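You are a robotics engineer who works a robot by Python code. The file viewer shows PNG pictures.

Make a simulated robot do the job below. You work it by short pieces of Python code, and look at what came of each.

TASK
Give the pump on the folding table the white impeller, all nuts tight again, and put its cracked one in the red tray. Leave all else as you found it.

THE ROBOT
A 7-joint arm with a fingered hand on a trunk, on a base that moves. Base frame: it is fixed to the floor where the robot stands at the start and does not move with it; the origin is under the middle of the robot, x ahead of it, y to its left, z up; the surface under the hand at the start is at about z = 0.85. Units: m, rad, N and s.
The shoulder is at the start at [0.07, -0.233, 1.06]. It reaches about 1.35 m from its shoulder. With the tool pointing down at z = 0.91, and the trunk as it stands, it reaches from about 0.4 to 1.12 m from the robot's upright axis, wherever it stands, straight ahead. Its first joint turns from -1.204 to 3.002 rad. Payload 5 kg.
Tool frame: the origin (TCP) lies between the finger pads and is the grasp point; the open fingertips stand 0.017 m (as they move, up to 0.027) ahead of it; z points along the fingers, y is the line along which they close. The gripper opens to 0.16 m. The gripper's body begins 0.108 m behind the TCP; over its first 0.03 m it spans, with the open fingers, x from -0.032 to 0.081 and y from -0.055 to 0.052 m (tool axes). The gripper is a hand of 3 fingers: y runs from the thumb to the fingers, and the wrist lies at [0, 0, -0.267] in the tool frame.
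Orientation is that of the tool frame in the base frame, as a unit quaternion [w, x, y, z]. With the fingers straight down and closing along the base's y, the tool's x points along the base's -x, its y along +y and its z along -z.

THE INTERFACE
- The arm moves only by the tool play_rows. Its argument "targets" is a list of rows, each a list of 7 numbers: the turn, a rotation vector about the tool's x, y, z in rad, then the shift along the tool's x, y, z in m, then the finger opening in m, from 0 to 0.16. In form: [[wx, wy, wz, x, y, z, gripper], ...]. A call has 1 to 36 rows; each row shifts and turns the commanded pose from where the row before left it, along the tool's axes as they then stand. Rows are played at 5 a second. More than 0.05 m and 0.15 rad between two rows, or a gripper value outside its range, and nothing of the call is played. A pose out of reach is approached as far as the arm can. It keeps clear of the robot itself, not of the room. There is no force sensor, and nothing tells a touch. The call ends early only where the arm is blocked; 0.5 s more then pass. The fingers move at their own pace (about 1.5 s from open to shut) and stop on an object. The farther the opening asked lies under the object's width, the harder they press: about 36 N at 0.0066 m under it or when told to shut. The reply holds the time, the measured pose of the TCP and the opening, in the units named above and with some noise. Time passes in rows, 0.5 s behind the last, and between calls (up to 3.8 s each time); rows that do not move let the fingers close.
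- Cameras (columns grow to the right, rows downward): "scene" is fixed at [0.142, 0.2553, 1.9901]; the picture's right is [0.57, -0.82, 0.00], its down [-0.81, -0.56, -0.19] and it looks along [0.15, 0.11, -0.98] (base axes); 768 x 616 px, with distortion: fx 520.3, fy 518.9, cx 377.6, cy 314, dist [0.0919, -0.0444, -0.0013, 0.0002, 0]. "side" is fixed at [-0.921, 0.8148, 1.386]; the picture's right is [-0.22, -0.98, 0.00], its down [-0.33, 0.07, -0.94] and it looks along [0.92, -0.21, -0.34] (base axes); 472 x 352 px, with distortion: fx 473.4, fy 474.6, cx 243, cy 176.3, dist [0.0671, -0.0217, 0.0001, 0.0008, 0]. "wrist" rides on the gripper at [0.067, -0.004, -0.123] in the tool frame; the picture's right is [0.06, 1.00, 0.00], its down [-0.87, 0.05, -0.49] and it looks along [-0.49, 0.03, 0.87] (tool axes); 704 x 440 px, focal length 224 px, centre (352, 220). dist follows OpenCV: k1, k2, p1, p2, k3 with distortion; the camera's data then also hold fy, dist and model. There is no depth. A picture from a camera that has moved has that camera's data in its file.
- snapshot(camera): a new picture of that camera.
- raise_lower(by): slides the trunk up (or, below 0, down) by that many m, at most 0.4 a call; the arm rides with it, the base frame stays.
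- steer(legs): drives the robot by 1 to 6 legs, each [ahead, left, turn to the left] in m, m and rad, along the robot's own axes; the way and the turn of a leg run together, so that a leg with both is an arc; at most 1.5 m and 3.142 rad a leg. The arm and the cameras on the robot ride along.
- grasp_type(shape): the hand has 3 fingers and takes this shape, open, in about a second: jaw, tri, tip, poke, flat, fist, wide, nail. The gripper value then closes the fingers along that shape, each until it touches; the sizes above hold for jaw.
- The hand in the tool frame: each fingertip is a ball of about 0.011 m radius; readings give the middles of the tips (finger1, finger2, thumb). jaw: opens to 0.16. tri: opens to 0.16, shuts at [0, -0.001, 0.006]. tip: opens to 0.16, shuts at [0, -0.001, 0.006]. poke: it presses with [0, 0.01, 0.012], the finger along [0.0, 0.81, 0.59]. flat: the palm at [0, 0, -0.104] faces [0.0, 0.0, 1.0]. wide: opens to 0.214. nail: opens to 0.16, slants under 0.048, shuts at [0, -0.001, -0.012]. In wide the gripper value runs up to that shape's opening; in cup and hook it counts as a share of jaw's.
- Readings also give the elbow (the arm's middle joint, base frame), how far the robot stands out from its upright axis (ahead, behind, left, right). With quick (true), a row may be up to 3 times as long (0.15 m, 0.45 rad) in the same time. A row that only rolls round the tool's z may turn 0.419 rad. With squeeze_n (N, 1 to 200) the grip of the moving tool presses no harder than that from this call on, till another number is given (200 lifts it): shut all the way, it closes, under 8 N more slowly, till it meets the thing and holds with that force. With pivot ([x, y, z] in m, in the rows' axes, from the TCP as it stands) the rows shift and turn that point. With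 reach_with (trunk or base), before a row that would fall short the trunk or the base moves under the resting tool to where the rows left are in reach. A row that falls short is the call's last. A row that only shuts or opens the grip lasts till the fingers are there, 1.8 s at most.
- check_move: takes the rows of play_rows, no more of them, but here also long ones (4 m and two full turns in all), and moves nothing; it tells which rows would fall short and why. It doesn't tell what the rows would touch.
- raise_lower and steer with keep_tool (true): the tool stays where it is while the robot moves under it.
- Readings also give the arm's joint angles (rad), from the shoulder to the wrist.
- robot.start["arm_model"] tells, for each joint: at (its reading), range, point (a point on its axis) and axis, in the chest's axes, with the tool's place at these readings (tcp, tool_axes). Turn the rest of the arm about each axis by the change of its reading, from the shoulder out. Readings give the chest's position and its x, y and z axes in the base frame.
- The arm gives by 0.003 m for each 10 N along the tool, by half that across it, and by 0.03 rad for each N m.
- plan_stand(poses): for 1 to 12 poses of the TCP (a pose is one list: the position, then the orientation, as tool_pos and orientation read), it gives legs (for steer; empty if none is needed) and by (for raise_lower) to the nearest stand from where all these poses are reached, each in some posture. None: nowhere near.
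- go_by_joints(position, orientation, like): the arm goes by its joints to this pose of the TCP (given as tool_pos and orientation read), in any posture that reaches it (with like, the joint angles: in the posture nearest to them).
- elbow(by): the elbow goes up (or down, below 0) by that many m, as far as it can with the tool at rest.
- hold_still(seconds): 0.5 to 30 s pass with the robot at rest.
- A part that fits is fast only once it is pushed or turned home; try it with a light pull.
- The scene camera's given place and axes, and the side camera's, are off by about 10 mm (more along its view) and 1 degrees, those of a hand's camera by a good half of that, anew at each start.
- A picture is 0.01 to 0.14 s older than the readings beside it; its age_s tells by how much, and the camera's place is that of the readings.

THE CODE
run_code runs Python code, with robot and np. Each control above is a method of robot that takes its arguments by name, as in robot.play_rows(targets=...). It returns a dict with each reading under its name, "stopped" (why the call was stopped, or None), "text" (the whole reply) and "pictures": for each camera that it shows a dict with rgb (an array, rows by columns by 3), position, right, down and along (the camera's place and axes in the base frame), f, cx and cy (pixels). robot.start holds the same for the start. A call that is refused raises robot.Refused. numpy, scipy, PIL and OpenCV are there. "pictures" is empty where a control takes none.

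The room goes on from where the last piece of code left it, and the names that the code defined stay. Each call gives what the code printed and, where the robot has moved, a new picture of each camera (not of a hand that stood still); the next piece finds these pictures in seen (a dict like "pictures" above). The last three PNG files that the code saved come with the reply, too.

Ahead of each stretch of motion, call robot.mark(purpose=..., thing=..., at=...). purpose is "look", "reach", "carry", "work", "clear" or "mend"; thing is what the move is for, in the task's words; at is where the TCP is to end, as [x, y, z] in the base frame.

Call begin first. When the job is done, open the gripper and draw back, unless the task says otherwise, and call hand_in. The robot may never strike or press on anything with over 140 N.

Request:
begin()

```text
The code runs in /workdir/runs/start0.
t: 0.0
tool_pos: [0.6929, -0.0272, 0.9989]
orientation: [-0.001, 0.001, 1.0, 0.001]
gripper_width: 0.1597
shape: jaw
fingertips: [[0.0147, 0.09, 0.0066], [-0.0152, 0.0908, 0.0067], [-0.0007, -0.0922, 0.0054]]
joint angles: [2.204, 0.4, -1.799, 1.819, -1.461, 0.565, 1.382]
elbow: [0.5038, -0.4185, 1.3677]
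trunk travel left (down, up): [-0.45, 0.49]
robot x, y, heading: [0.0028, -0.0007, 0.005]
stands out: [0.752, 0.28, 0.28, 0.503]
chest position: [0.0043, -0.0029, 1.0598]
chest axes: [[1.0, 0.0, -0.0044], [0.0, 1.0, 0.0027], [0.0044, -0.0027, 1.0]]
at 0 s; pictures: scene, wrist, side
```

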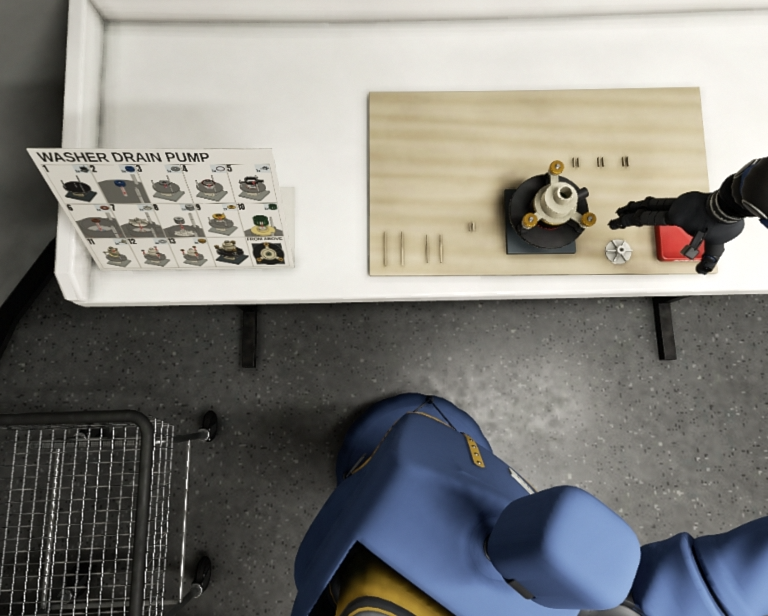

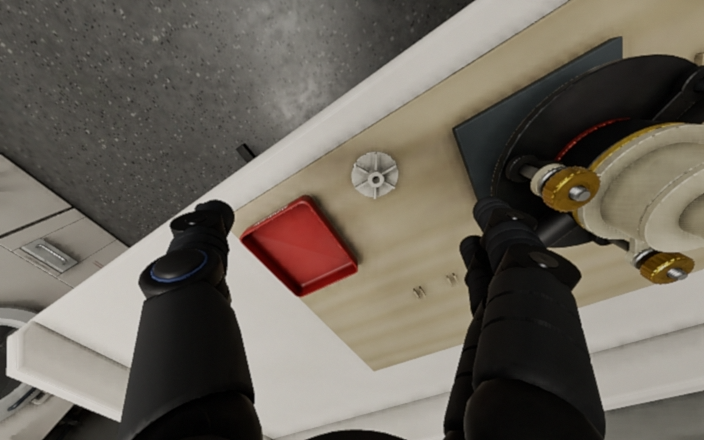

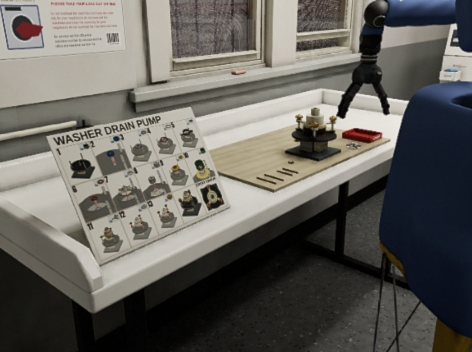

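```python
from PIL import Image
import cv2, json
print({k:(v if k not in('pictures',) else None) for k,v in robot.start.items()})
P=robot.start['pictures']
for k,v in P.items():
    print(k,{a:b for a,b in v.items() if a!='rgb'}, v['rgb'].shape)
def crop(img,box,s,name):
    im=Image.fromarray(img).crop(box); im=im.resize((im.width*s,im.height*s),Image.LANCZOS); im.save(name)
crop(P['scene']['rgb'],(20,140,300,280),5,'a.png')
crop(P['scene']['rgb'],(480,130,720,290),6,'b.png')
crop(P['side']['rgb'],(40,95,240,265),6,'c.png')
```

```text
{'stopped': None, 'text': 't: 0.0\ntool_pos: [0.6929, -0.0272, 0.9989]\norientation: [-0.001, 0.001, 1.0, 0.001]\ngripper_width: 0.1597\nshape: jaw\nfingertips: [[0.0147, 0.09, 0.0066], [-0.0152, 0.0908, 0.0067], [-0.0007, -0.0922, 0.0054]]\njoint angles: [2.204, 0.4, -1.799, 1.819, -1.461, 0.565, 1.382]\nelbow: [0.5038, -0.4185, 1.3677]\ntrunk travel left (down, up): [-0.45, 0.49]\nrobot x, y, heading: [0.0028, -0.0007, 0.005]\nstands out: [0.752, 0.28, 0.28, 0.503]\nchest position: [0.0043, -0.0029, 1.0598]\nchest axes: [[1.0, 0.0, -0.0044], [0.0, 1.0, 0.0027], [0.0044, -0.0027, 1.0]]', 't': 0.0, 'tool_pos': [0.6929, -0.0272, 0.9989], 'orientation': [-0.001, 0.001, 1.0, 0.001], 'gripper_width': 0.1597, 'shape': 'jaw', 'fingertips': [[0.0147, 0.09, 0.0066], [-0.0152, 0.0908, 0.0067], [-0.0007, -0.0922, 0.0054]], 'joint angles': [2.204, 0.4, -1.799, 1.819, -1.461, 0.565, 1.382], 'elbow': [0.5038, -0.4185, 1.3677], 'trunk travel left (down, up)': [-0.45, 0.49], 'robot x, y, heading': [0.0028, -0.0007, 0.005], 'stands out': [0.752, 0.28, 0.28, 0.503], 'chest position': [0.0043, -0.0029, 1.0598], 'chest axes': [[1.0, 0.0, -0.0044], [0.0, 1.0, 0.0027], [0.0044, -0.0027, 1.0]], 'pictures': None, 'arm_model': {'at': [2.204, 0.39933, -1.79961,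 1.81828, -1.46119, 0.56514, 1.38265], 'range': [[-1.15192, 2.96706], [-0.40143, 2.56563], [-2.56563, 2.56563], [0.03491, 2.51327], [-1.46608, 1.46608], [-2.00713, 2.00713], [-3.00197, 3.00197]], 'point': [[0.0653, -0.1424, 0.0012], [0.0653, -0.2304, 0.0014], [0.19, -0.2956, 0.094], [0.4976, -0.4141, 0.3116], [0.6324, -0.0107, 0.2917], [0.6826, -0.0205, 0.2126], [0.6831, -0.0207, 0.1576]], 'axis': [[0.0, -1.0, 0.0027], [0.5953, -0.0022, -0.8035], [0.7403, -0.3874, 0.5495], [-0.5089, 0.2112, 0.8345], [0.8254, -0.1557, 0.5427], [0.1874, 0.9823, -0.0032], [0.0078, -0.0047, -1.0]], 'slides': [False, False, False, False, False, False, False], 'tcp': [0.6847, -0.0217, -0.0542], 'tool_axes': [[-1.0, 0.0003, -0.0078], [0.0004, 1.0, -0.0047], [0.0078, -0.0047, -1.0]]}}
scene {'position': array([0.142 , 0.2553, 1.9901]), 'right': array([ 0.5695, -0.822 ,  0.    ]), 'down': array([-0.8075, -0.5594, -0.187 ]), 'along': array([ 0.1537,  0.1065, -0.9824]), 'f': 520.3, 'cx': 377.6, 'cy': 314.0, 'fy': 518.9, 'dist': array([ 0.0919, -0.0444, -0.0013,  0.0002,  0.    ]), 'model': 'radial', 'age_s': 0.09} (616, 768, 3)
wrist {'position': array([ 0.6276, -0.0312,  1.1218]), 'right': array([-0.062 ,  0.9981,  0.0017]), 'down': array([0.8692, 0.0531, 0.4915]), 'along': array([ 0.4904,  0.0319, -0.8709]), 'f': 224.5, 'cx': 352.0, 'cy': 220.0, 'age_s': 0.035} (440, 704, 3)
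side {'position': array([-0.921 ,  0.8148,  1.386 ]), 'right': array([-0.2203, -0.9754,  0.    ]), 'down': array([-0.3311,  0.0748, -0.9406]), 'along': array([ 0.9175, -0.2073, -0.3394]), 'f': 473.4, 'cx': 243.0, 'cy': 176.3, 'fy': 474.6, 'dist': array([ 0.0671, -0.0217,  0.0001,  0.0008,  0.    ]), 'model': 'radial', 'age_s': 0.056} (352, 472, 3)
at 0 s; pictures: a.png, b.png, c.png
```

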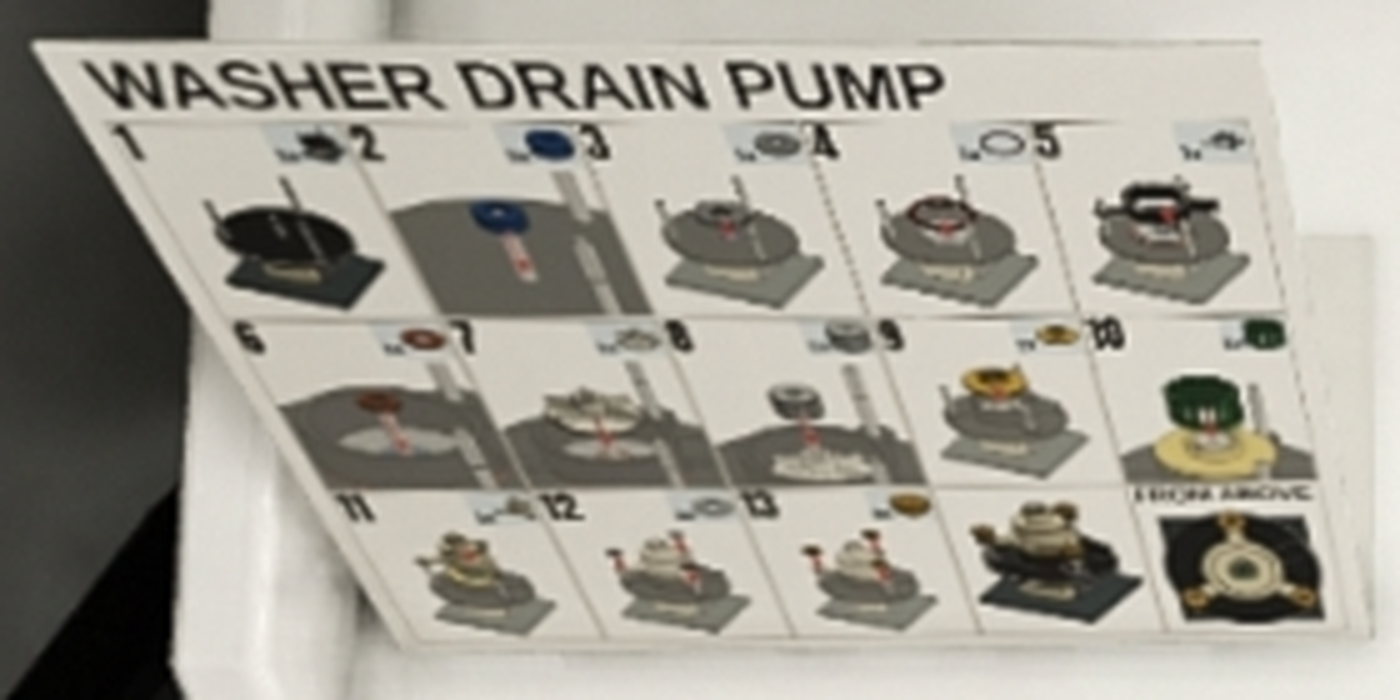

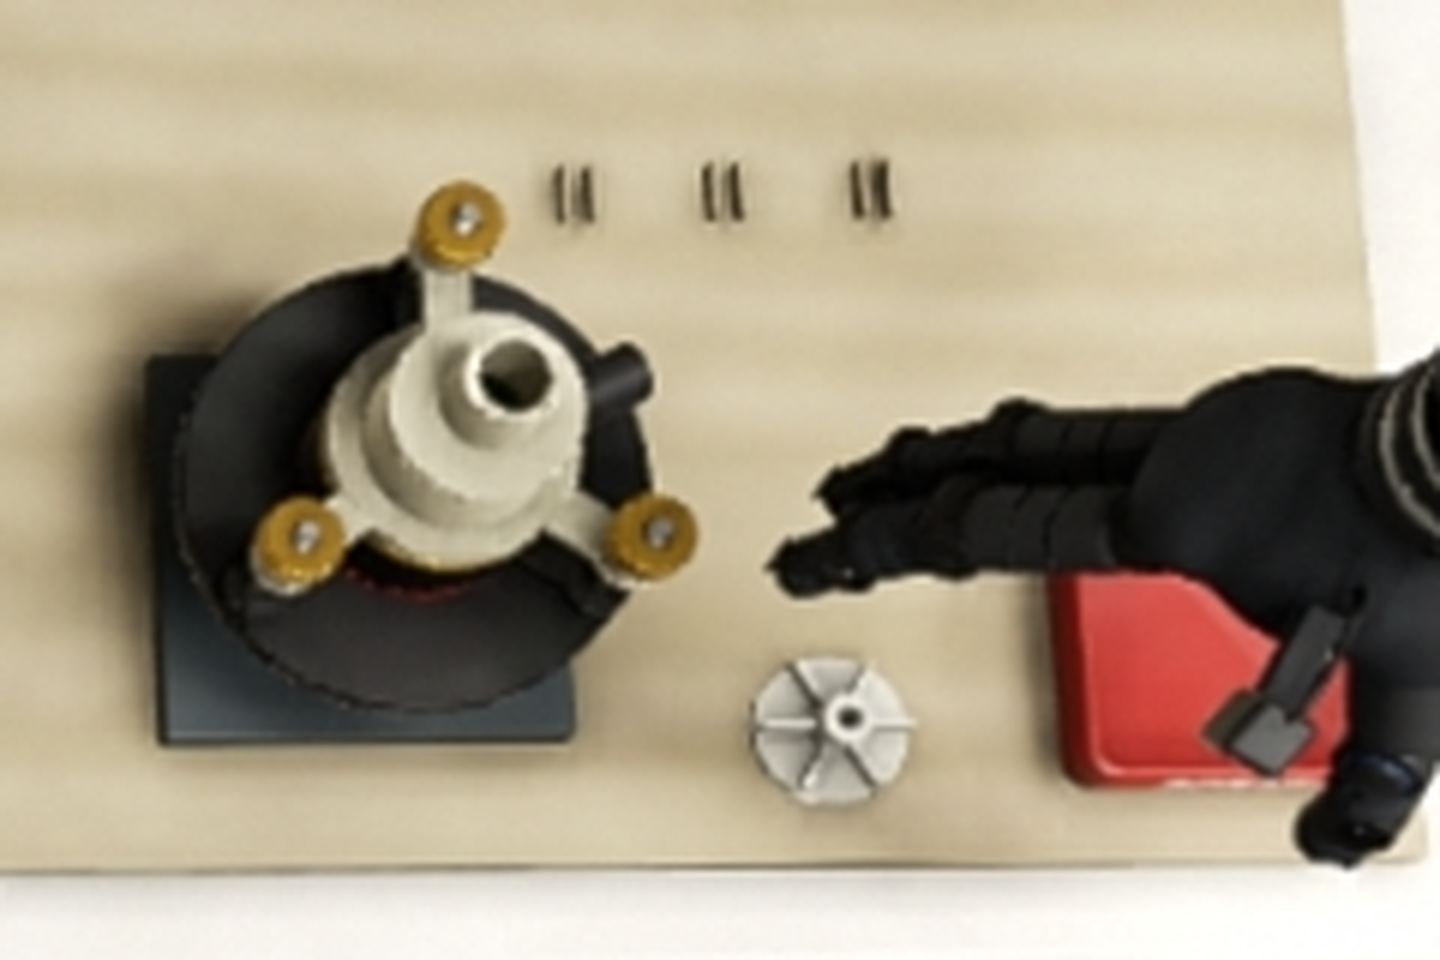

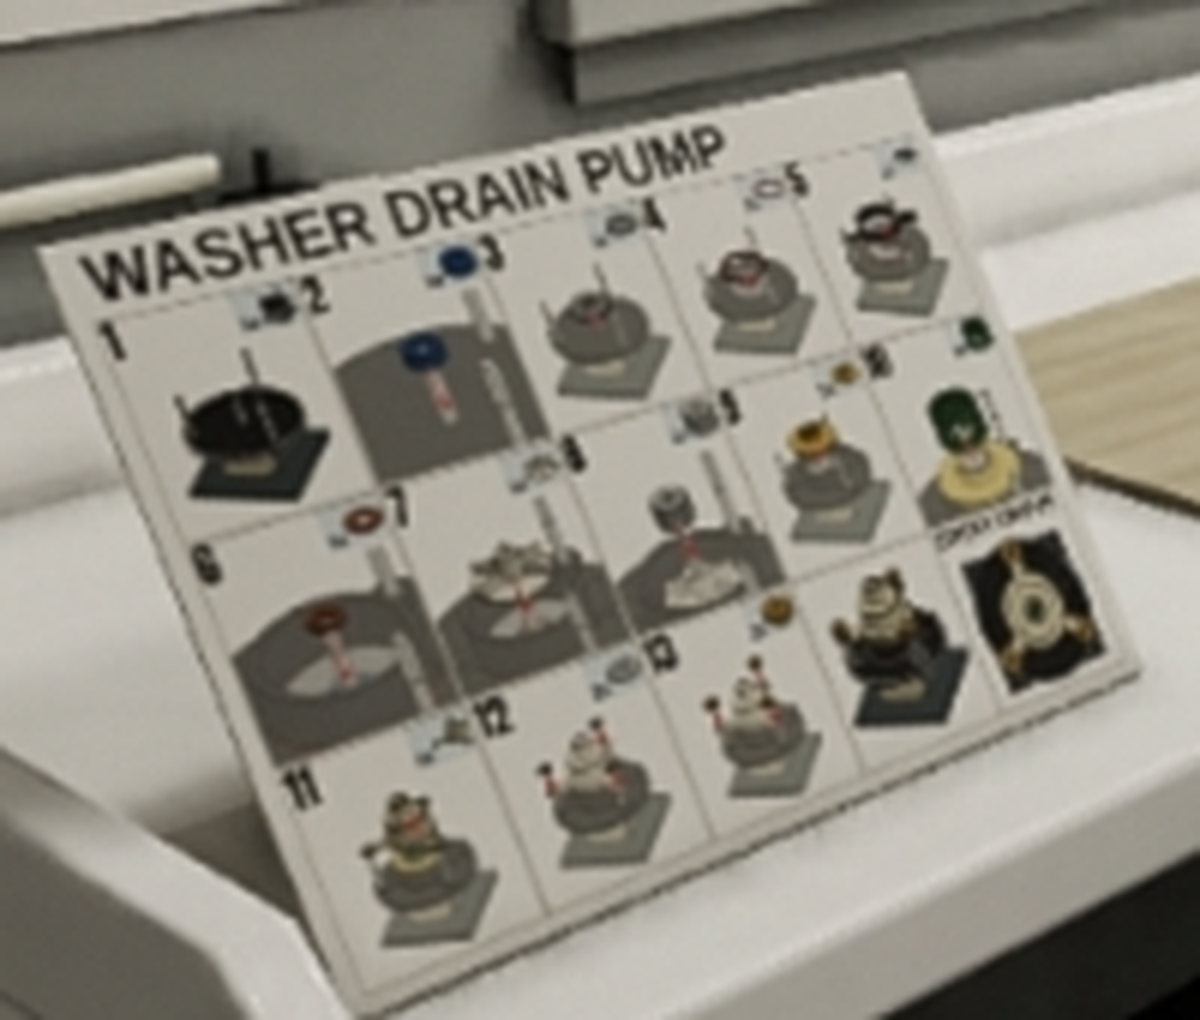

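```python
def avg(cam,n=8):
    L=[]
    for i in range(n):
        r=robot.snapshot(camera=cam); p=r['pictures'][cam]; L.append(p['rgb'].astype(float))
    q=dict(p); q['rgb']=np.clip(np.mean(L,0),0,255).astype(np.uint8); q['stack']=L
    return q
S0=avg('scene',12); D0=avg('side',12); W0=avg('wrist',8)
print([np.abs(S0['stack'][0]-s).mean() for s in S0['stack']])
def crop(img,box,s,name,gam=1.0):
    im=Image.fromarray((255*(img/255.)**gam).astype(np.uint8)).crop(box); im=im.resize((int(im.width*s),int(im.height*s)),Image.BICUBIC); im.save(name)
crop(S0['rgb'],(50,195,300,275),7,'a.png')
crop(D0['rgb'],(240,95,400,200),10,'b.png',0.8)
crop(W0['rgb'],(400,20,704,320),4,'c.png',0.7)
```

```text
[np.float64(0.0), np.float64(0.8343726043921357), np.float64(0.8328119363275613), np.float64(0.8340957003066378), np.float64(0.8340942911255411), np.float64(0.8348770912247475), np.float64(0.8329338304924242), np.float64(0.8329507406655844), np.float64(0.8341626364087301), np.float64(0.8335313232774171), np.float64(0.8325110761634199), np.float64(0.8339871933621934)]
at 0 s; pictures: a.png, b.png, c.png
```

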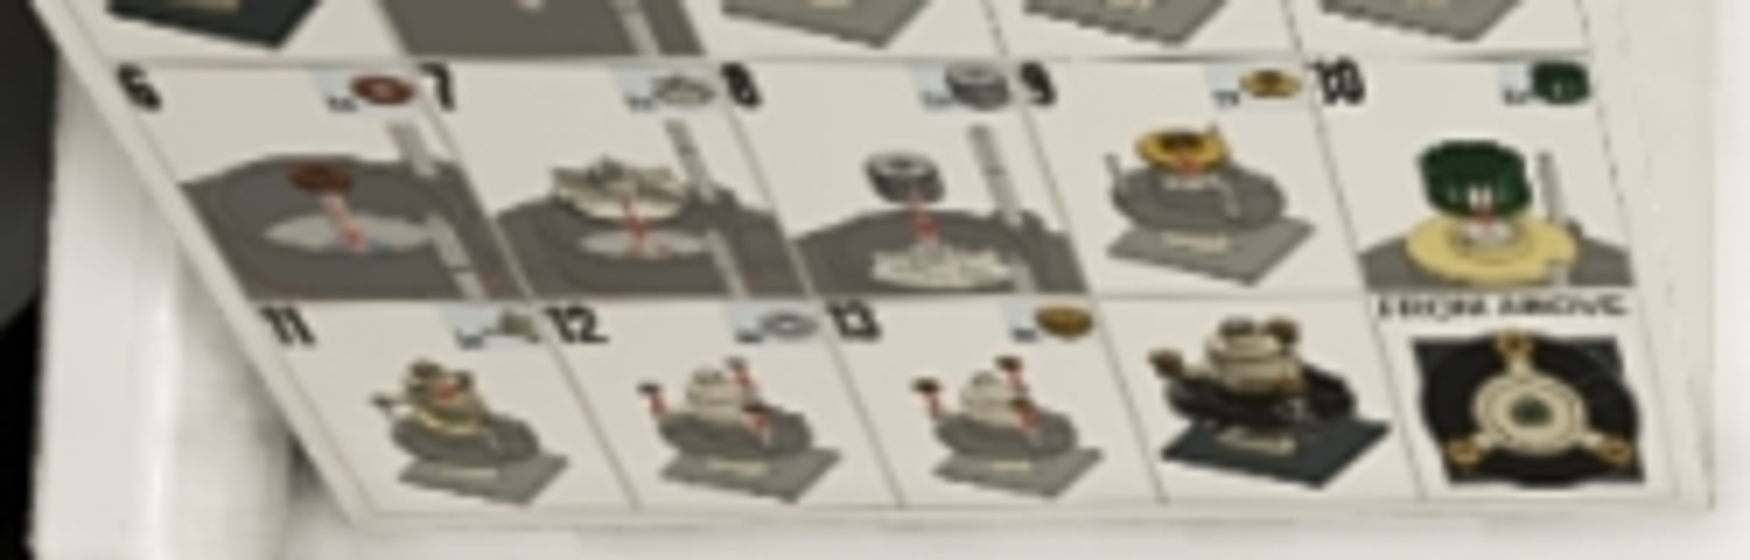

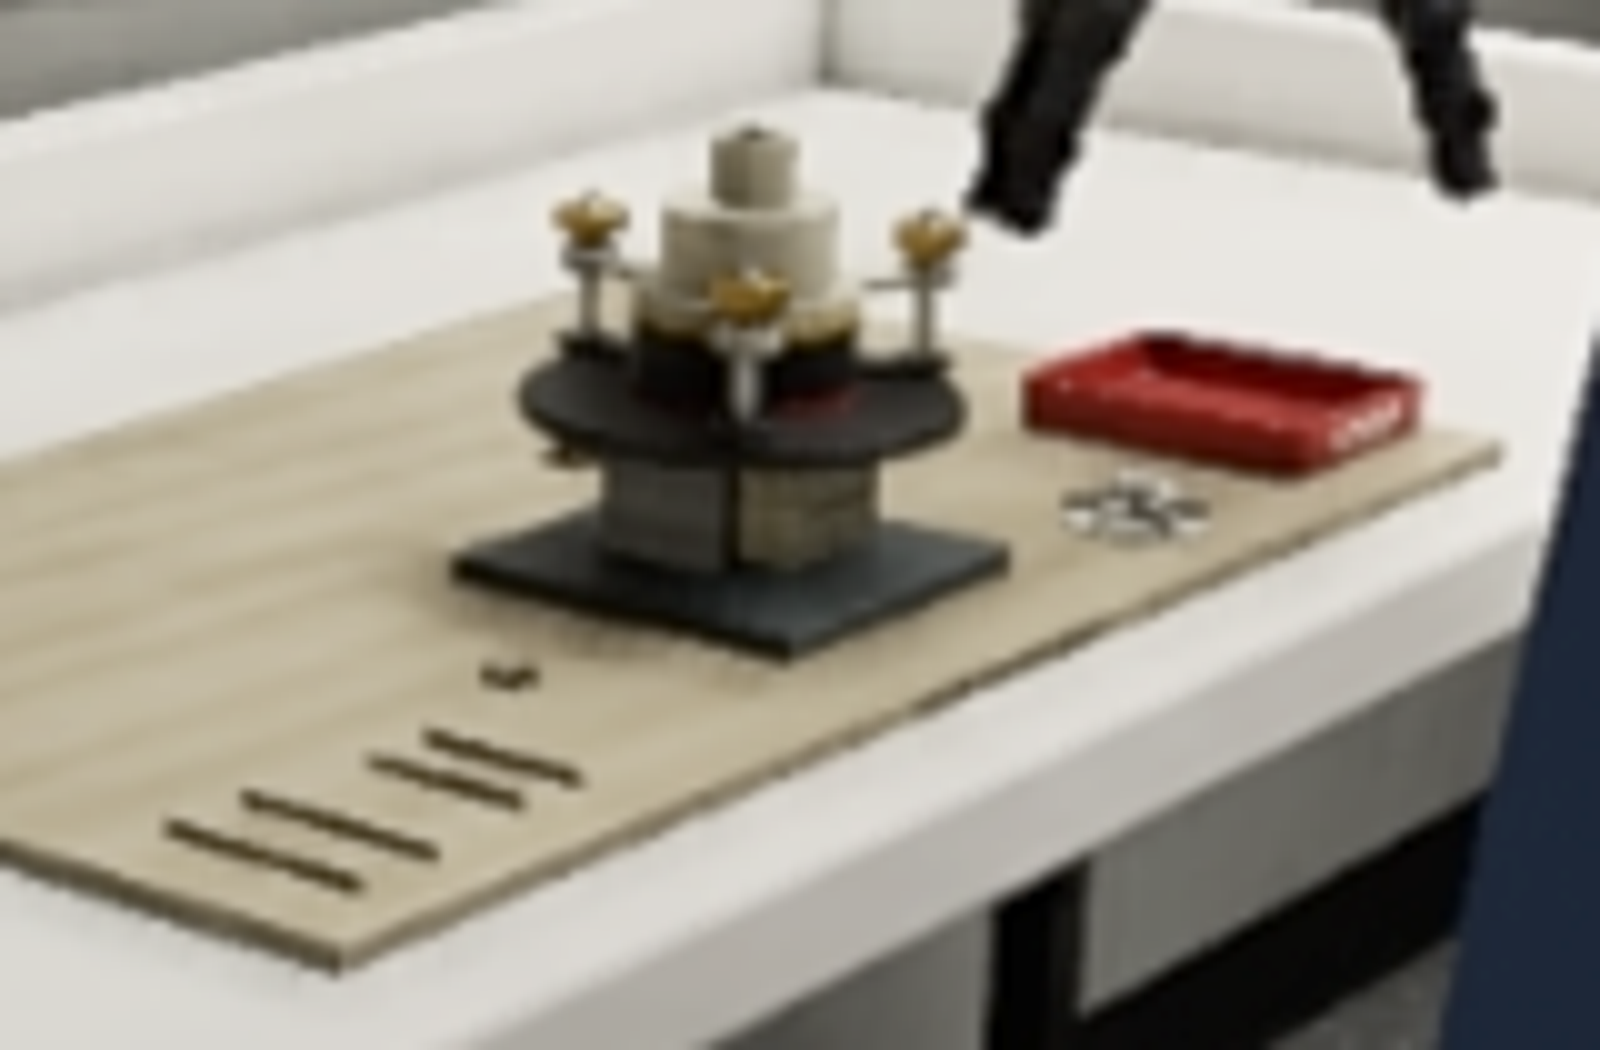

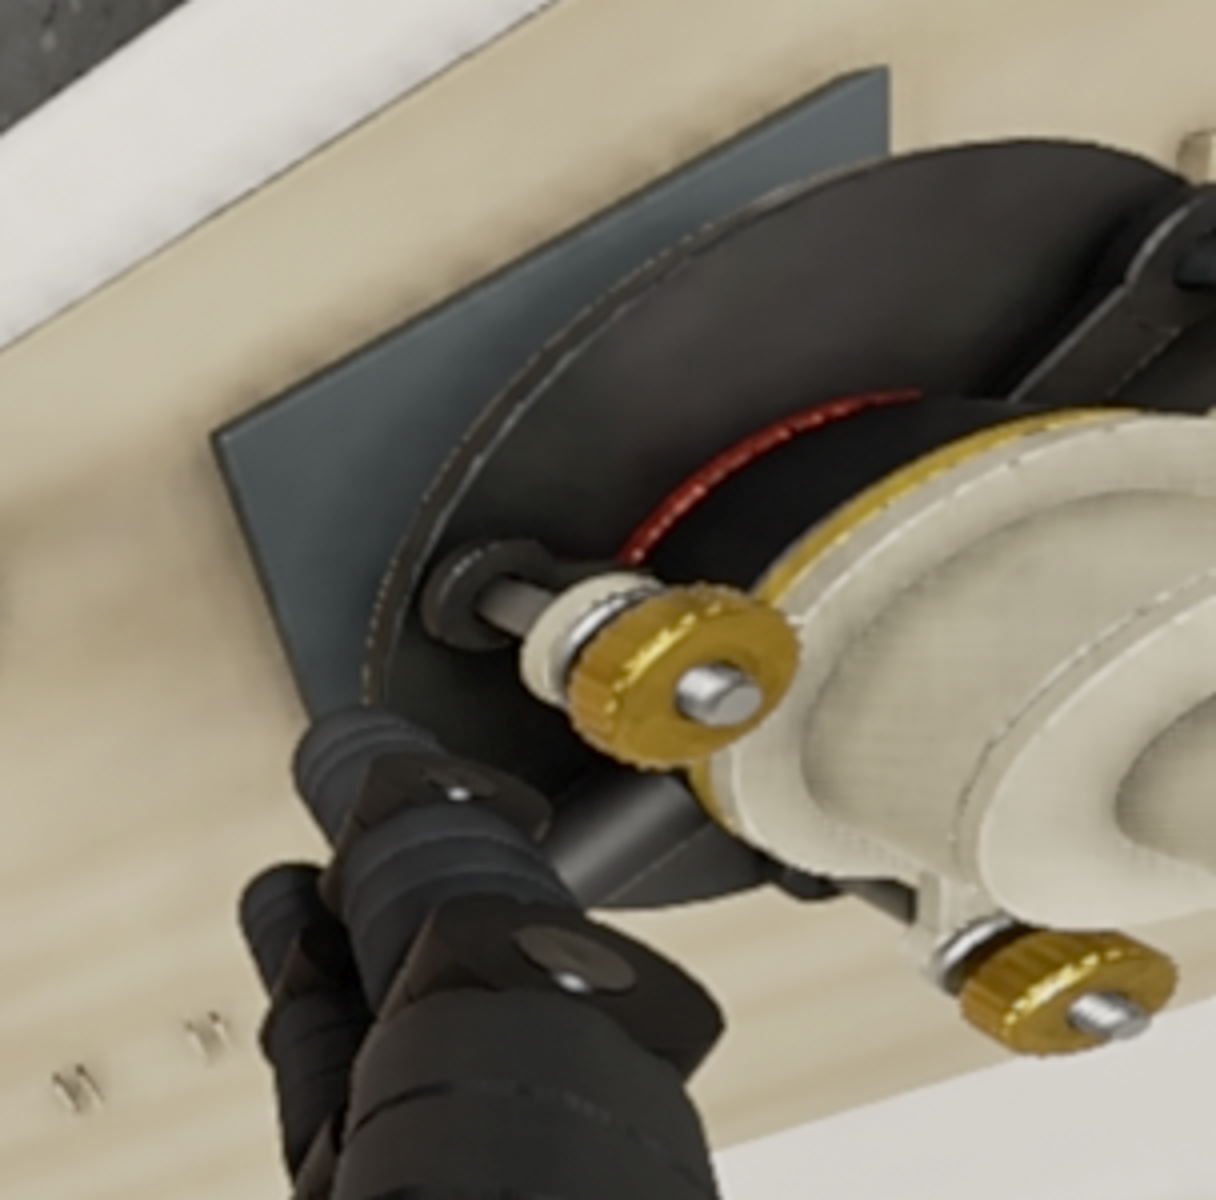

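```python
crop(S0['rgb'],(360,200,520,285),10,'a.png')
crop(W0['rgb'],(330,130,490,320),7,'b.png',1.2)
crop(S0['rgb'],(490,145,650,275),10,'c.png',0.8)
```

```text
at 0 s; pictures: a.png, b.png, c.png
```

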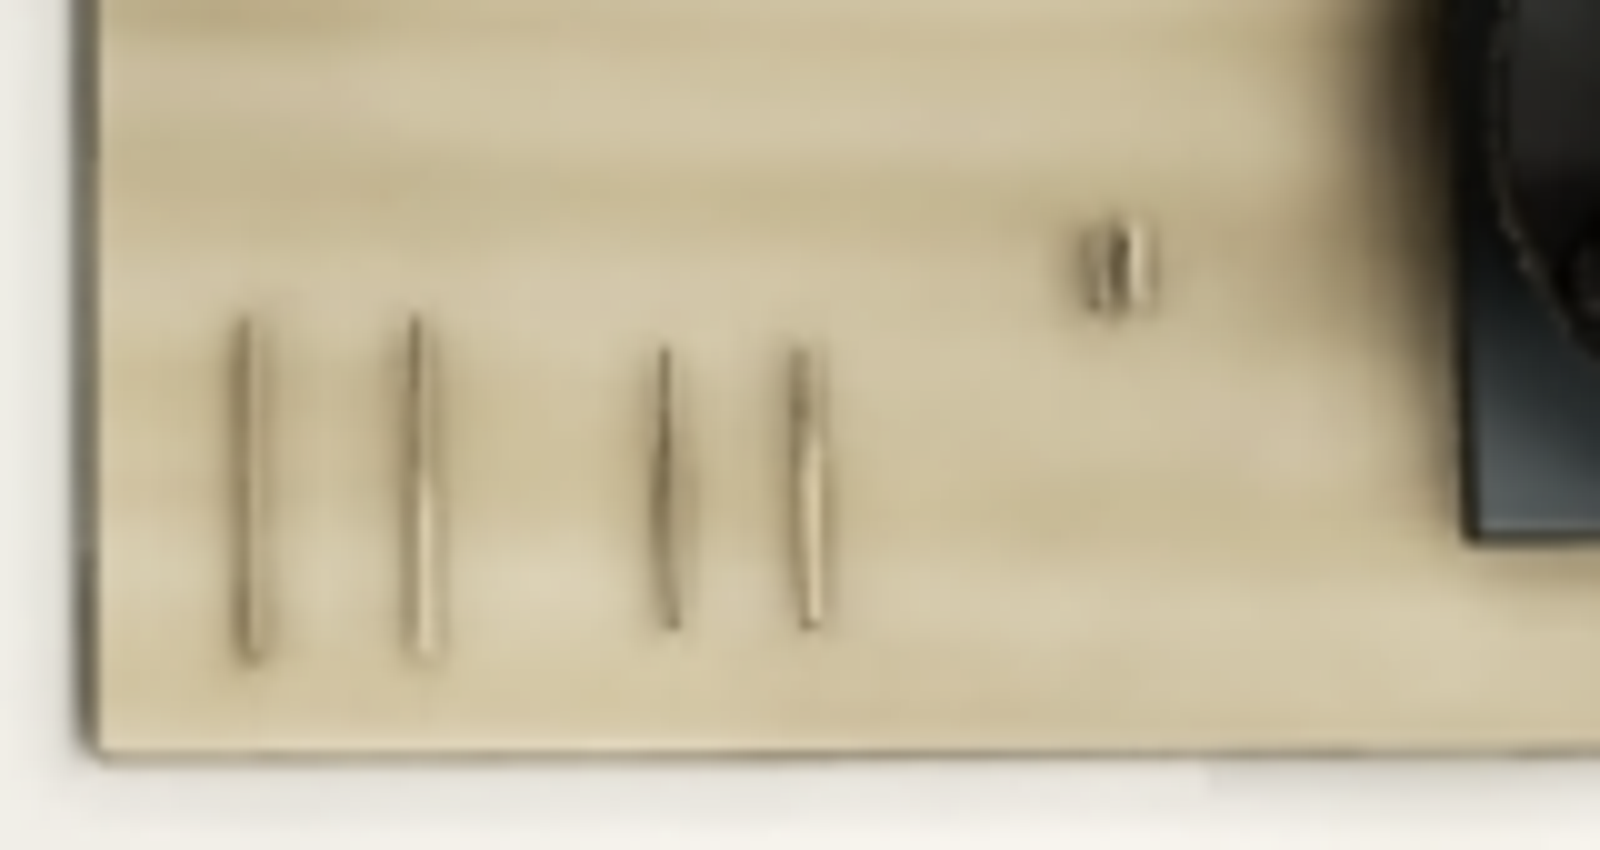

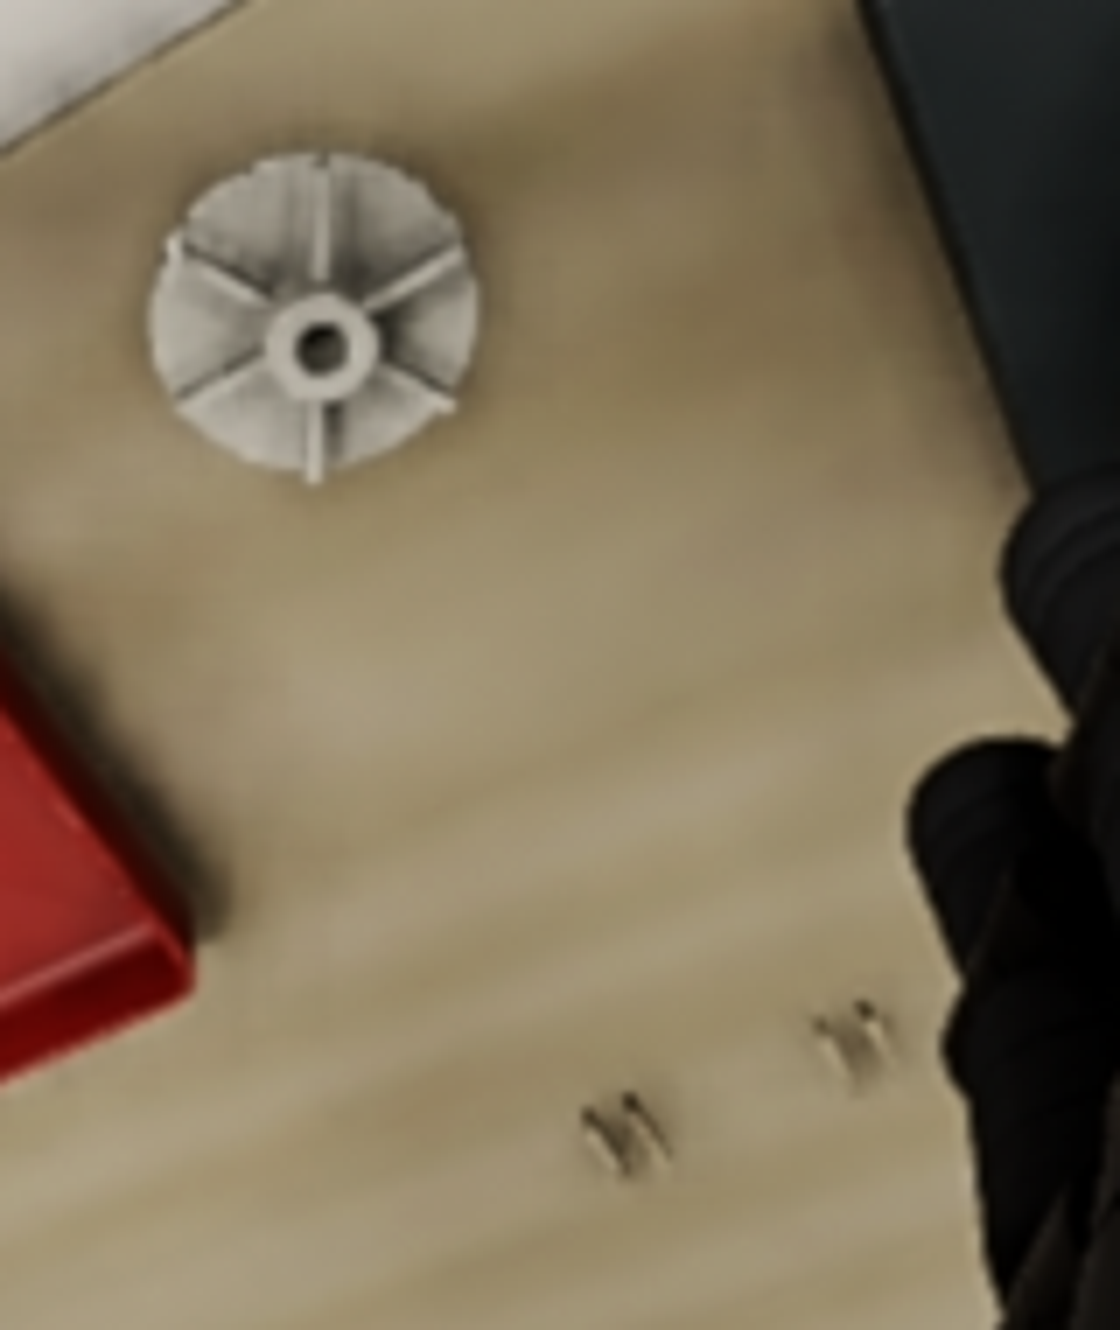

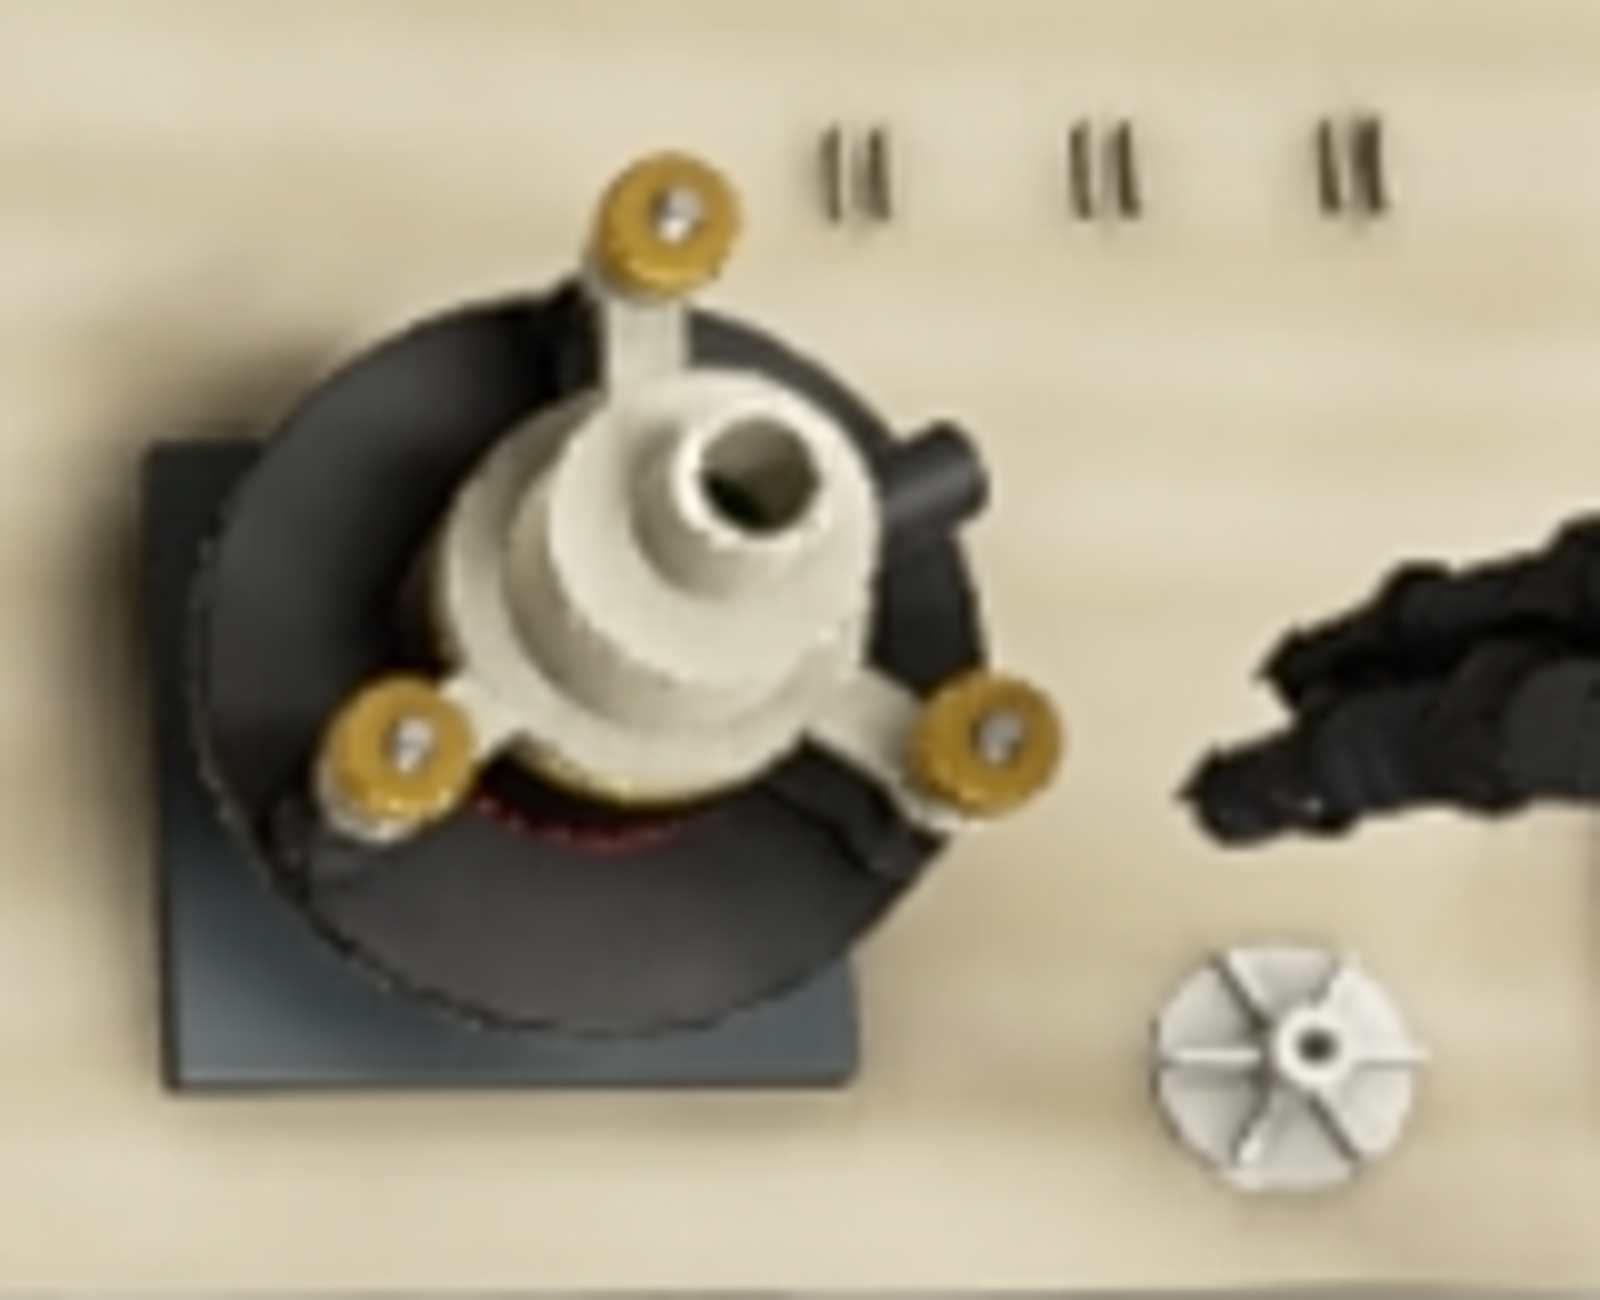

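```python
from scipy.spatial.transform import Rotation as Rot
from scipy.optimize import least_squares
np.set_printoptions(precision=4,suppress=True,linewidth=160)
def camR(c): 
    M=np.array([c['right'],c['down'],c['along']]).T
    U,_,Vt=np.linalg.svd(M); return U@Vt
def ray(c,uv):
    K=np.array([[c['f'],0,c['cx']],[0,c.get('fy',c['f']),c['cy']],[0,0,1]])
    d=np.array(c.get('dist',np.zeros(5)),float)
    x=cv2.undistortPoints(np.array(uv,float).reshape(1,1,2),K,d).ravel()
    v=camR(c)@np.array([x[0],x[1],1]); return np.array(c['position']),v/np.linalg.norm(v)
def proj(c,X):
    X=np.atleast_2d(X); q=(X-np.array(c['position']))@camR(c); x=q[:,0]/q[:,2]; y=q[:,1]/q[:,2]
    k1,k2,p1,p2,k3=c.get('dist',np.zeros(5)); r2=x*x+y*y; s=1+k1*r2+k2*r2**2+k3*r2**3
    xd=x*s+2*p1*x*y+p2*(r2+2*x*x); yd=y*s+p1*(r2+2*y*y)+2*p2*x*y
    return np.c_[c['f']*xd+c['cx'],c.get('fy',c['f'])*yd+c['cy']]
def onz(c,uv,z):
    o,v=ray(c,uv); return o+v*(z-o[2])/v[2]
def tri(obs):
    A=np.zeros((3,3));b=np.zeros(3)
    for c,uv in obs:
        o,v=ray(c,uv); M=np.eye(3)-np.outer(v,v); A+=M; b+=M@o
    X=np.linalg.solve(A,b); return X,[ (proj(c,X)[0]-uv).round(1) for c,uv in obs]
obs={'A':[(S0,(557.7,166)),(W0,(682.5,276.25)),(D0,(299,114.2))],
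'B':[(S0,(531,219.2)),(D0,(315,122.2))],
'C':[(S0,(590,218.7)),(W0,(583.75,195)),(D0,(333,116.2))],
'top':[(S0,(566,192.2)),(D0,(315.3,108.3))],
'imp':[(S0,(621.7,249.7)),(W0,(376,179.6)),(D0,(353.5,143))],
'base_near_right':[(S0,(575.8,253)),(W0,(455,129)),(D0,(340.8,149.5))],
'base_near_left':[(S0,(507.8,253.3)),(W0,(622,37)),(D0,(318.7,159))],
'board_far_right':[(S0,(699,87)),(W0,(374,370))],
'rail3':[(S0,(625.5,161.5)),(W0,(419.5,292))],
}
for k,o in obs.items():
    print(k,*tri(o), '| S+W', tri(o[:2])[0])
```

```text
A [0.7411 0.2311 0.9998] [array([-0.3,  6.4]), array([ 5. , 13.1]), array([-1.8,  0.4])] | S+W [0.7458 0.2385 0.9936]
B [0.6247 0.2139 0.9984] [array([2.2, 3.7]), array([-2.4, -0.5])] | S+W [0.6247 0.2139 0.9984]
C [0.6816 0.1196 0.9989] [array([0.2, 6.9]), array([ 6.7, 16.2]), array([-1.5,  0.5])] | S+W [0.6855 0.1254 0.9913]
top [0.6912 0.1894 1.0332] [array([2.2, 3.7]), array([-2.3, -0.5])] | S+W [0.6912 0.1894 1.0332]
imp [0.7216 0.009  0.8808] [array([0.9, 7.8]), array([ 5.6, 10.2]), array([-1.2,  0. ])] | S+W [0.7287 0.0107 0.8665]
base_near_right [0.6632 0.0855 0.8766] [array([0.9, 7.3]), array([ 5.9, 11.3]), array([-1.,  0.])] | S+W [0.6654 0.0881 0.8711]
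base_near_left [0.5795 0.2071 0.8762] [array([0.6, 7.3]), array([ 2.7, 13.1]), array([-1.5, -0.5])] | S+W [0.5807 0.2103 0.8756]
board_far_right [1.224  0.0627 0.8171] [array([ 0.8, -0.1]), array([ 0.5, -0.4])] | S+W [1.224  0.0627 0.8171]
rail3 [0.9503 0.1137 0.824 ] [array([-3. ,  1.8]), array([-1.5,  3.4])] | S+W [0.9503 0.1137 0.824 ]
at 0 s; pictures: none, as the robot has not moved
```

```python
from PIL import ImageDraw
def q2R(q): return Rot.from_quat([q[1],q[2],q[3],q[0]]).as_matrix()
def R2q(R):
    q=Rot.from_matrix(R).as_quat(); return [q[3],q[0],q[1],q[2]]
r=robot.snapshot(camera='wrist'); print(r.keys()); print(r['text'])
L=[]
for i in range(10):
    r=robot.snapshot(camera='wrist'); c=r['pictures']['wrist']
    L.append(np.r_[c['position'],c['right'],c['along']])
L=np.array(L); print(L.mean(0),L.std(0))
st=robot.start; R0=q2R(st['orientation']); p0=np.array(st['tool_pos'])
c=st['pictures']['wrist']
print(R0.T@(c['position']-p0), R0.T@camR(c))
def draw(c,pts,name,box=None,s=3,gam=0.6,lines=[]):
    img=(255*(c['rgb']/255.)**gam).astype(np.uint8)
    if box is None: box=(0,0,img.shape[1],img.shape[0])
    im=Image.fromarray(img).crop(box); im=im.resize((int(im.width*s),int(im.height*s)),Image.BICUBIC); d=ImageDraw.Draw(im)
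    for p in pts:
        x=(p[0]-box[0])*s;y=(p[1]-box[1])*s; d.ellipse([x-1,y-1,x+1,y+1],fill=(0,255,0))
    im.save(name)
def ballpts(c,X,r):
    v=X-c['position']; D=np.linalg.norm(v); v=v/D; a=np.cross(v,[0.3,0.2,1]); a/=np.linalg.norm(a); b=np.cross(v,a)
    t=np.linspace(0,2*np.pi,40); return proj(c,X-v*r*r/D+r*np.sqrt(1-r*r/D/D)*(np.outer(np.cos(t),a)+np.outer(np.sin(t),b)))
pts=np.vstack([ballpts(c,p0+R0@np.array(f),0.011) for f in st['fingertips']])
draw(dict(c,rgb=W0['rgb']),pts,'a.png',(100,150,620,440),3,0.45)
```

```text
dict_keys(['stopped', 'text', 'taken', 'pictures'])
taken
[ 0.6276 -0.0312  1.1218 -0.062   0.9981  0.0017  0.4904  0.0319 -0.8709] [0. 0. 0. 0. 0. 0. 0. 0. 0.]
[ 0.0655 -0.0039 -0.1228] [[ 0.064  -0.8682 -0.4921]
 [ 0.998   0.0559  0.0312]
 [ 0.0004 -0.4931  0.87  ]]
at 0 s; pictures: a.png
```

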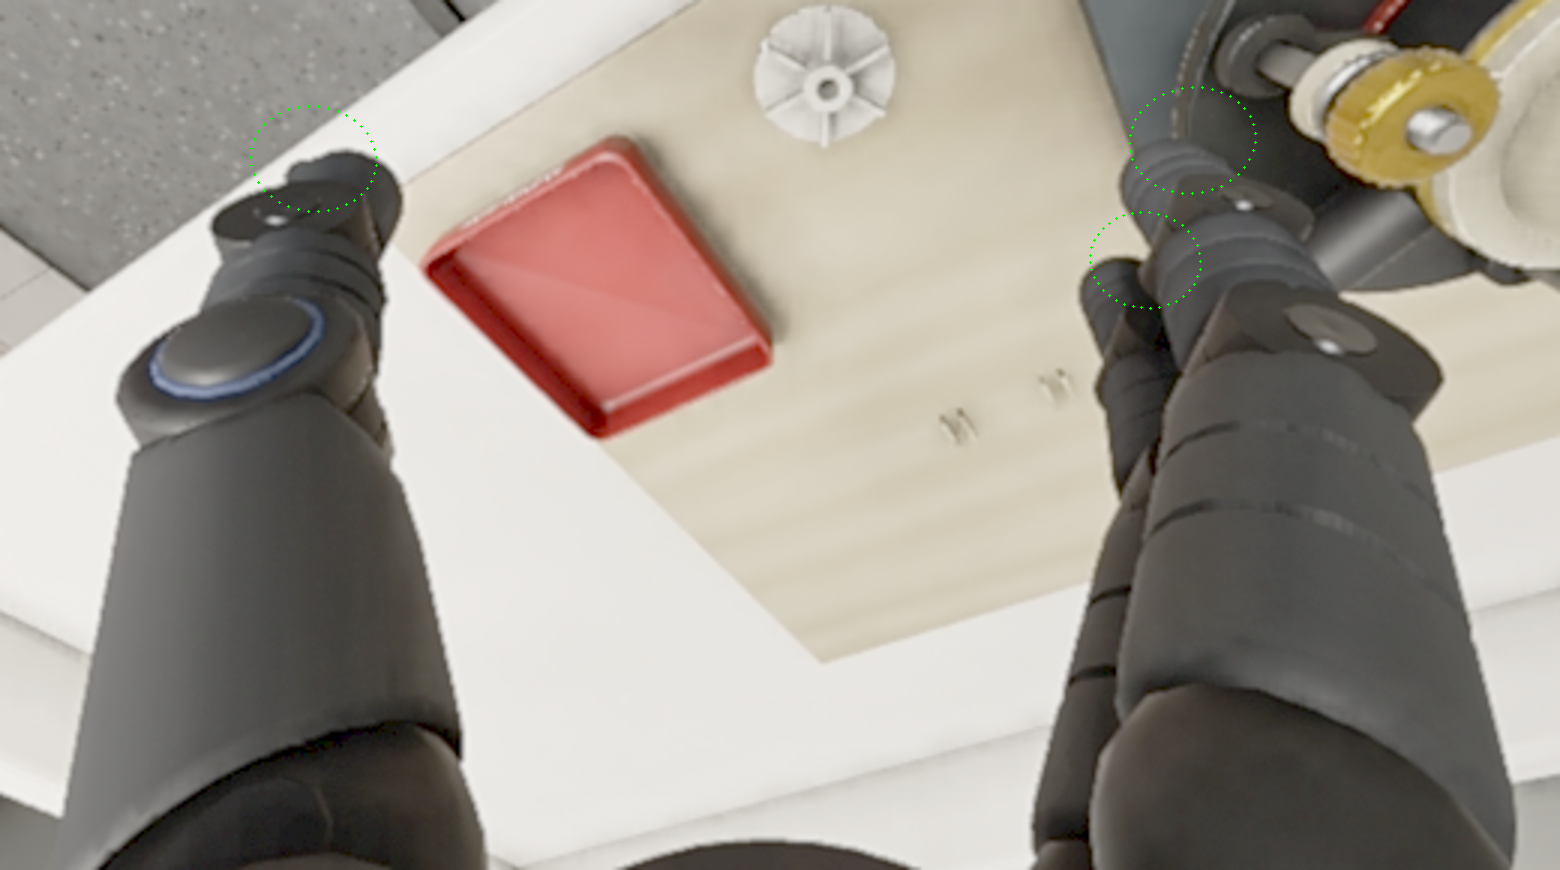

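```python
am=st['arm_model']
def FK(q):
    R=np.eye(3); t=np.zeros(3); pts=[]
    for i in range(7):
        a=np.array(am['axis'][i]); a/=np.linalg.norm(a); p=np.array(am['point'][i])
        pts.append(R@p+t)
        Ri=Rot.from_rotvec(a*(q[i]-am['at'][i])).as_matrix()
        t=t+R@(p-Ri@p); R=R@Ri
    return R@np.array(am['tcp'])+t, R@np.array(am['tool_axes']).T, pts
RD=np.diag([-1.,1,-1])
def Rroll(a): return RD@Rot.from_rotvec([0,0,a]).as_matrix()   # a>0: clockwise from above
rng=np.array(am['range'])
def IK(p,R,chest,q0,w=None):
    mid=rng.mean(1); half=(rng[:,1]-rng[:,0])/2
    def f(q):
        P,Q,_=FK(q); return np.r_[100*(P+chest-p),30*Rot.from_matrix(Q@R.T).as_rotvec(),0.1*((q-mid)/half)[:6]**3]
    s=least_squares(f,np.clip(q0,rng[:,0]+1e-3,rng[:,1]-1e-3),bounds=(rng[:,0],rng[:,1])); return s.x,np.linalg.norm(s.fun[:6])
q0=np.array(am['at'])
for dz in (0,0.15,0.25,0.35,0.45):
    for p in ([0.685,0.125,0.99],[0.625,0.215,1.08],[0.745,0.235,0.99],[0.9,0.15,0.87],[0.48,0.42,0.87]):
        q,e=IK(np.array(p),Rroll(0),np.array([0.004,-0.003,1.06+dz]),q0); print(dz,p,q.round(2),round(e,3))
d=np.array([0.685,0.125,1.08])-p0
print(robot.check_move(targets=[[0,0,0,*(RD.T@d),0.05],[0,0,1.4,0,0,0.09,0.05],[0,0,-2.8,0,0,0,0.05],[0,0,-2.8,0,0,0,0.05]])['text'])
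```

```text
0 [0.685, 0.125, 0.99] [ 2.36  0.11 -2.03  1.72 -1.09  0.73  1.61] 0.0
0 [0.625, 0.215, 1.08] [ 2.49 -0.02 -1.96  1.63 -1.08  0.9   1.69] 0.0
0 [0.745, 0.235, 0.99] [ 2.31 -0.12 -2.08  1.39 -1.09  0.83  1.52] 0.0
0 [0.9, 0.15, 0.87] [ 2.07 -0.11 -2.22  1.1  -1.14  0.76  1.22] 0.001
0 [0.48, 0.42, 0.87] [ 2.24 -0.36 -1.8   1.62 -1.04  0.6   2.07] 0.001
0.15 [0.685, 0.125, 0.99] [ 2.14  0.11 -2.03  1.79 -1.07  0.48  1.66] 0.0
0.15 [0.625, 0.215, 1.08] [ 2.28 -0.01 -1.94  1.75 -1.05  0.64  1.8 ] 0.0
0.15 [0.745, 0.235, 0.99] [ 2.1  -0.1  -2.05  1.46 -1.09  0.58  1.58] 0.0
0.15 [0.9, 0.15, 0.87] [ 1.86 -0.08 -2.14  1.1  -1.15  0.52  1.21] 0.0
0.15 [0.48, 0.42, 0.87] [ 1.93 -0.4  -1.84  1.6  -1.15  0.32  2.03] 0.001
0.25 [0.685, 0.125, 0.99] [ 1.99  0.1  -2.04  1.78 -1.07  0.33  1.66] 0.0
0.25 [0.625, 0.215, 1.08] [ 2.13 -0.02 -1.96  1.78 -1.05  0.47  1.82] 0.0
0.25 [0.745, 0.235, 0.99] [ 1.95 -0.1  -2.04  1.46 -1.1   0.43  1.57] 0.0
0.25 [0.9, 0.15, 0.87] [ 1.7  -0.08 -2.1   1.04 -1.16  0.39  1.17] 0.0
0.25 [0.48, 0.42, 0.87] [ 1.66 -0.4  -1.83  1.53 -1.28  0.1   1.94] 0.002
0.35 [0.685, 0.125, 0.99] [ 1.83  0.1  -2.05  1.74 -1.08  0.18  1.63] 0.0
0.35 [0.625, 0.215, 1.08] [ 1.98 -0.04 -1.99  1.78 -1.06  0.32  1.81] 0.0
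0.35 [0.745, 0.235, 0.99] [ 1.79 -0.1  -2.04  1.41 -1.11  0.29  1.53] 0.0
0.35 [0.9, 0.15, 0.87] [ 1.54 -0.1  -2.05  0.92 -1.17  0.26  1.08] 0.001
0.35 [0.48, 0.42, 0.87] [ 1.45 -0.4  -1.86  1.44 -1.31 -0.07  1.84] 0.002
0.45 [0.685, 0.125, 0.99] [ 1.66  0.09 -2.05  1.66 -1.09  0.05  1.56] 0.0
0.45 [0.625, 0.215, 1.08] [ 1.81 -0.05 -2.01  1.73 -1.08  0.17  1.77] 0.0
0.45 [0.745, 0.235, 0.99] [ 1.62 -0.11 -2.02  1.33 -1.13  0.15  1.46] 0.0
0.45 [0.9, 0.15, 0.87] [ 1.36 -0.14 -1.96  0.71 -1.18  0.13  0.92] 0.001
0.45 [0.48, 0.42, 0.87] [ 1.27 -0.4  -1.91  1.3  -1.29 -0.2   1.72] 0.001
every row is in reach
fingertips at the last pose, as now bent (base frame): [[0.77, 0.095, 0.984], [0.756, 0.069, 0.984], [0.604, 0.171, 0.986]]
at 0 s; pictures: scene, wrist, side
```

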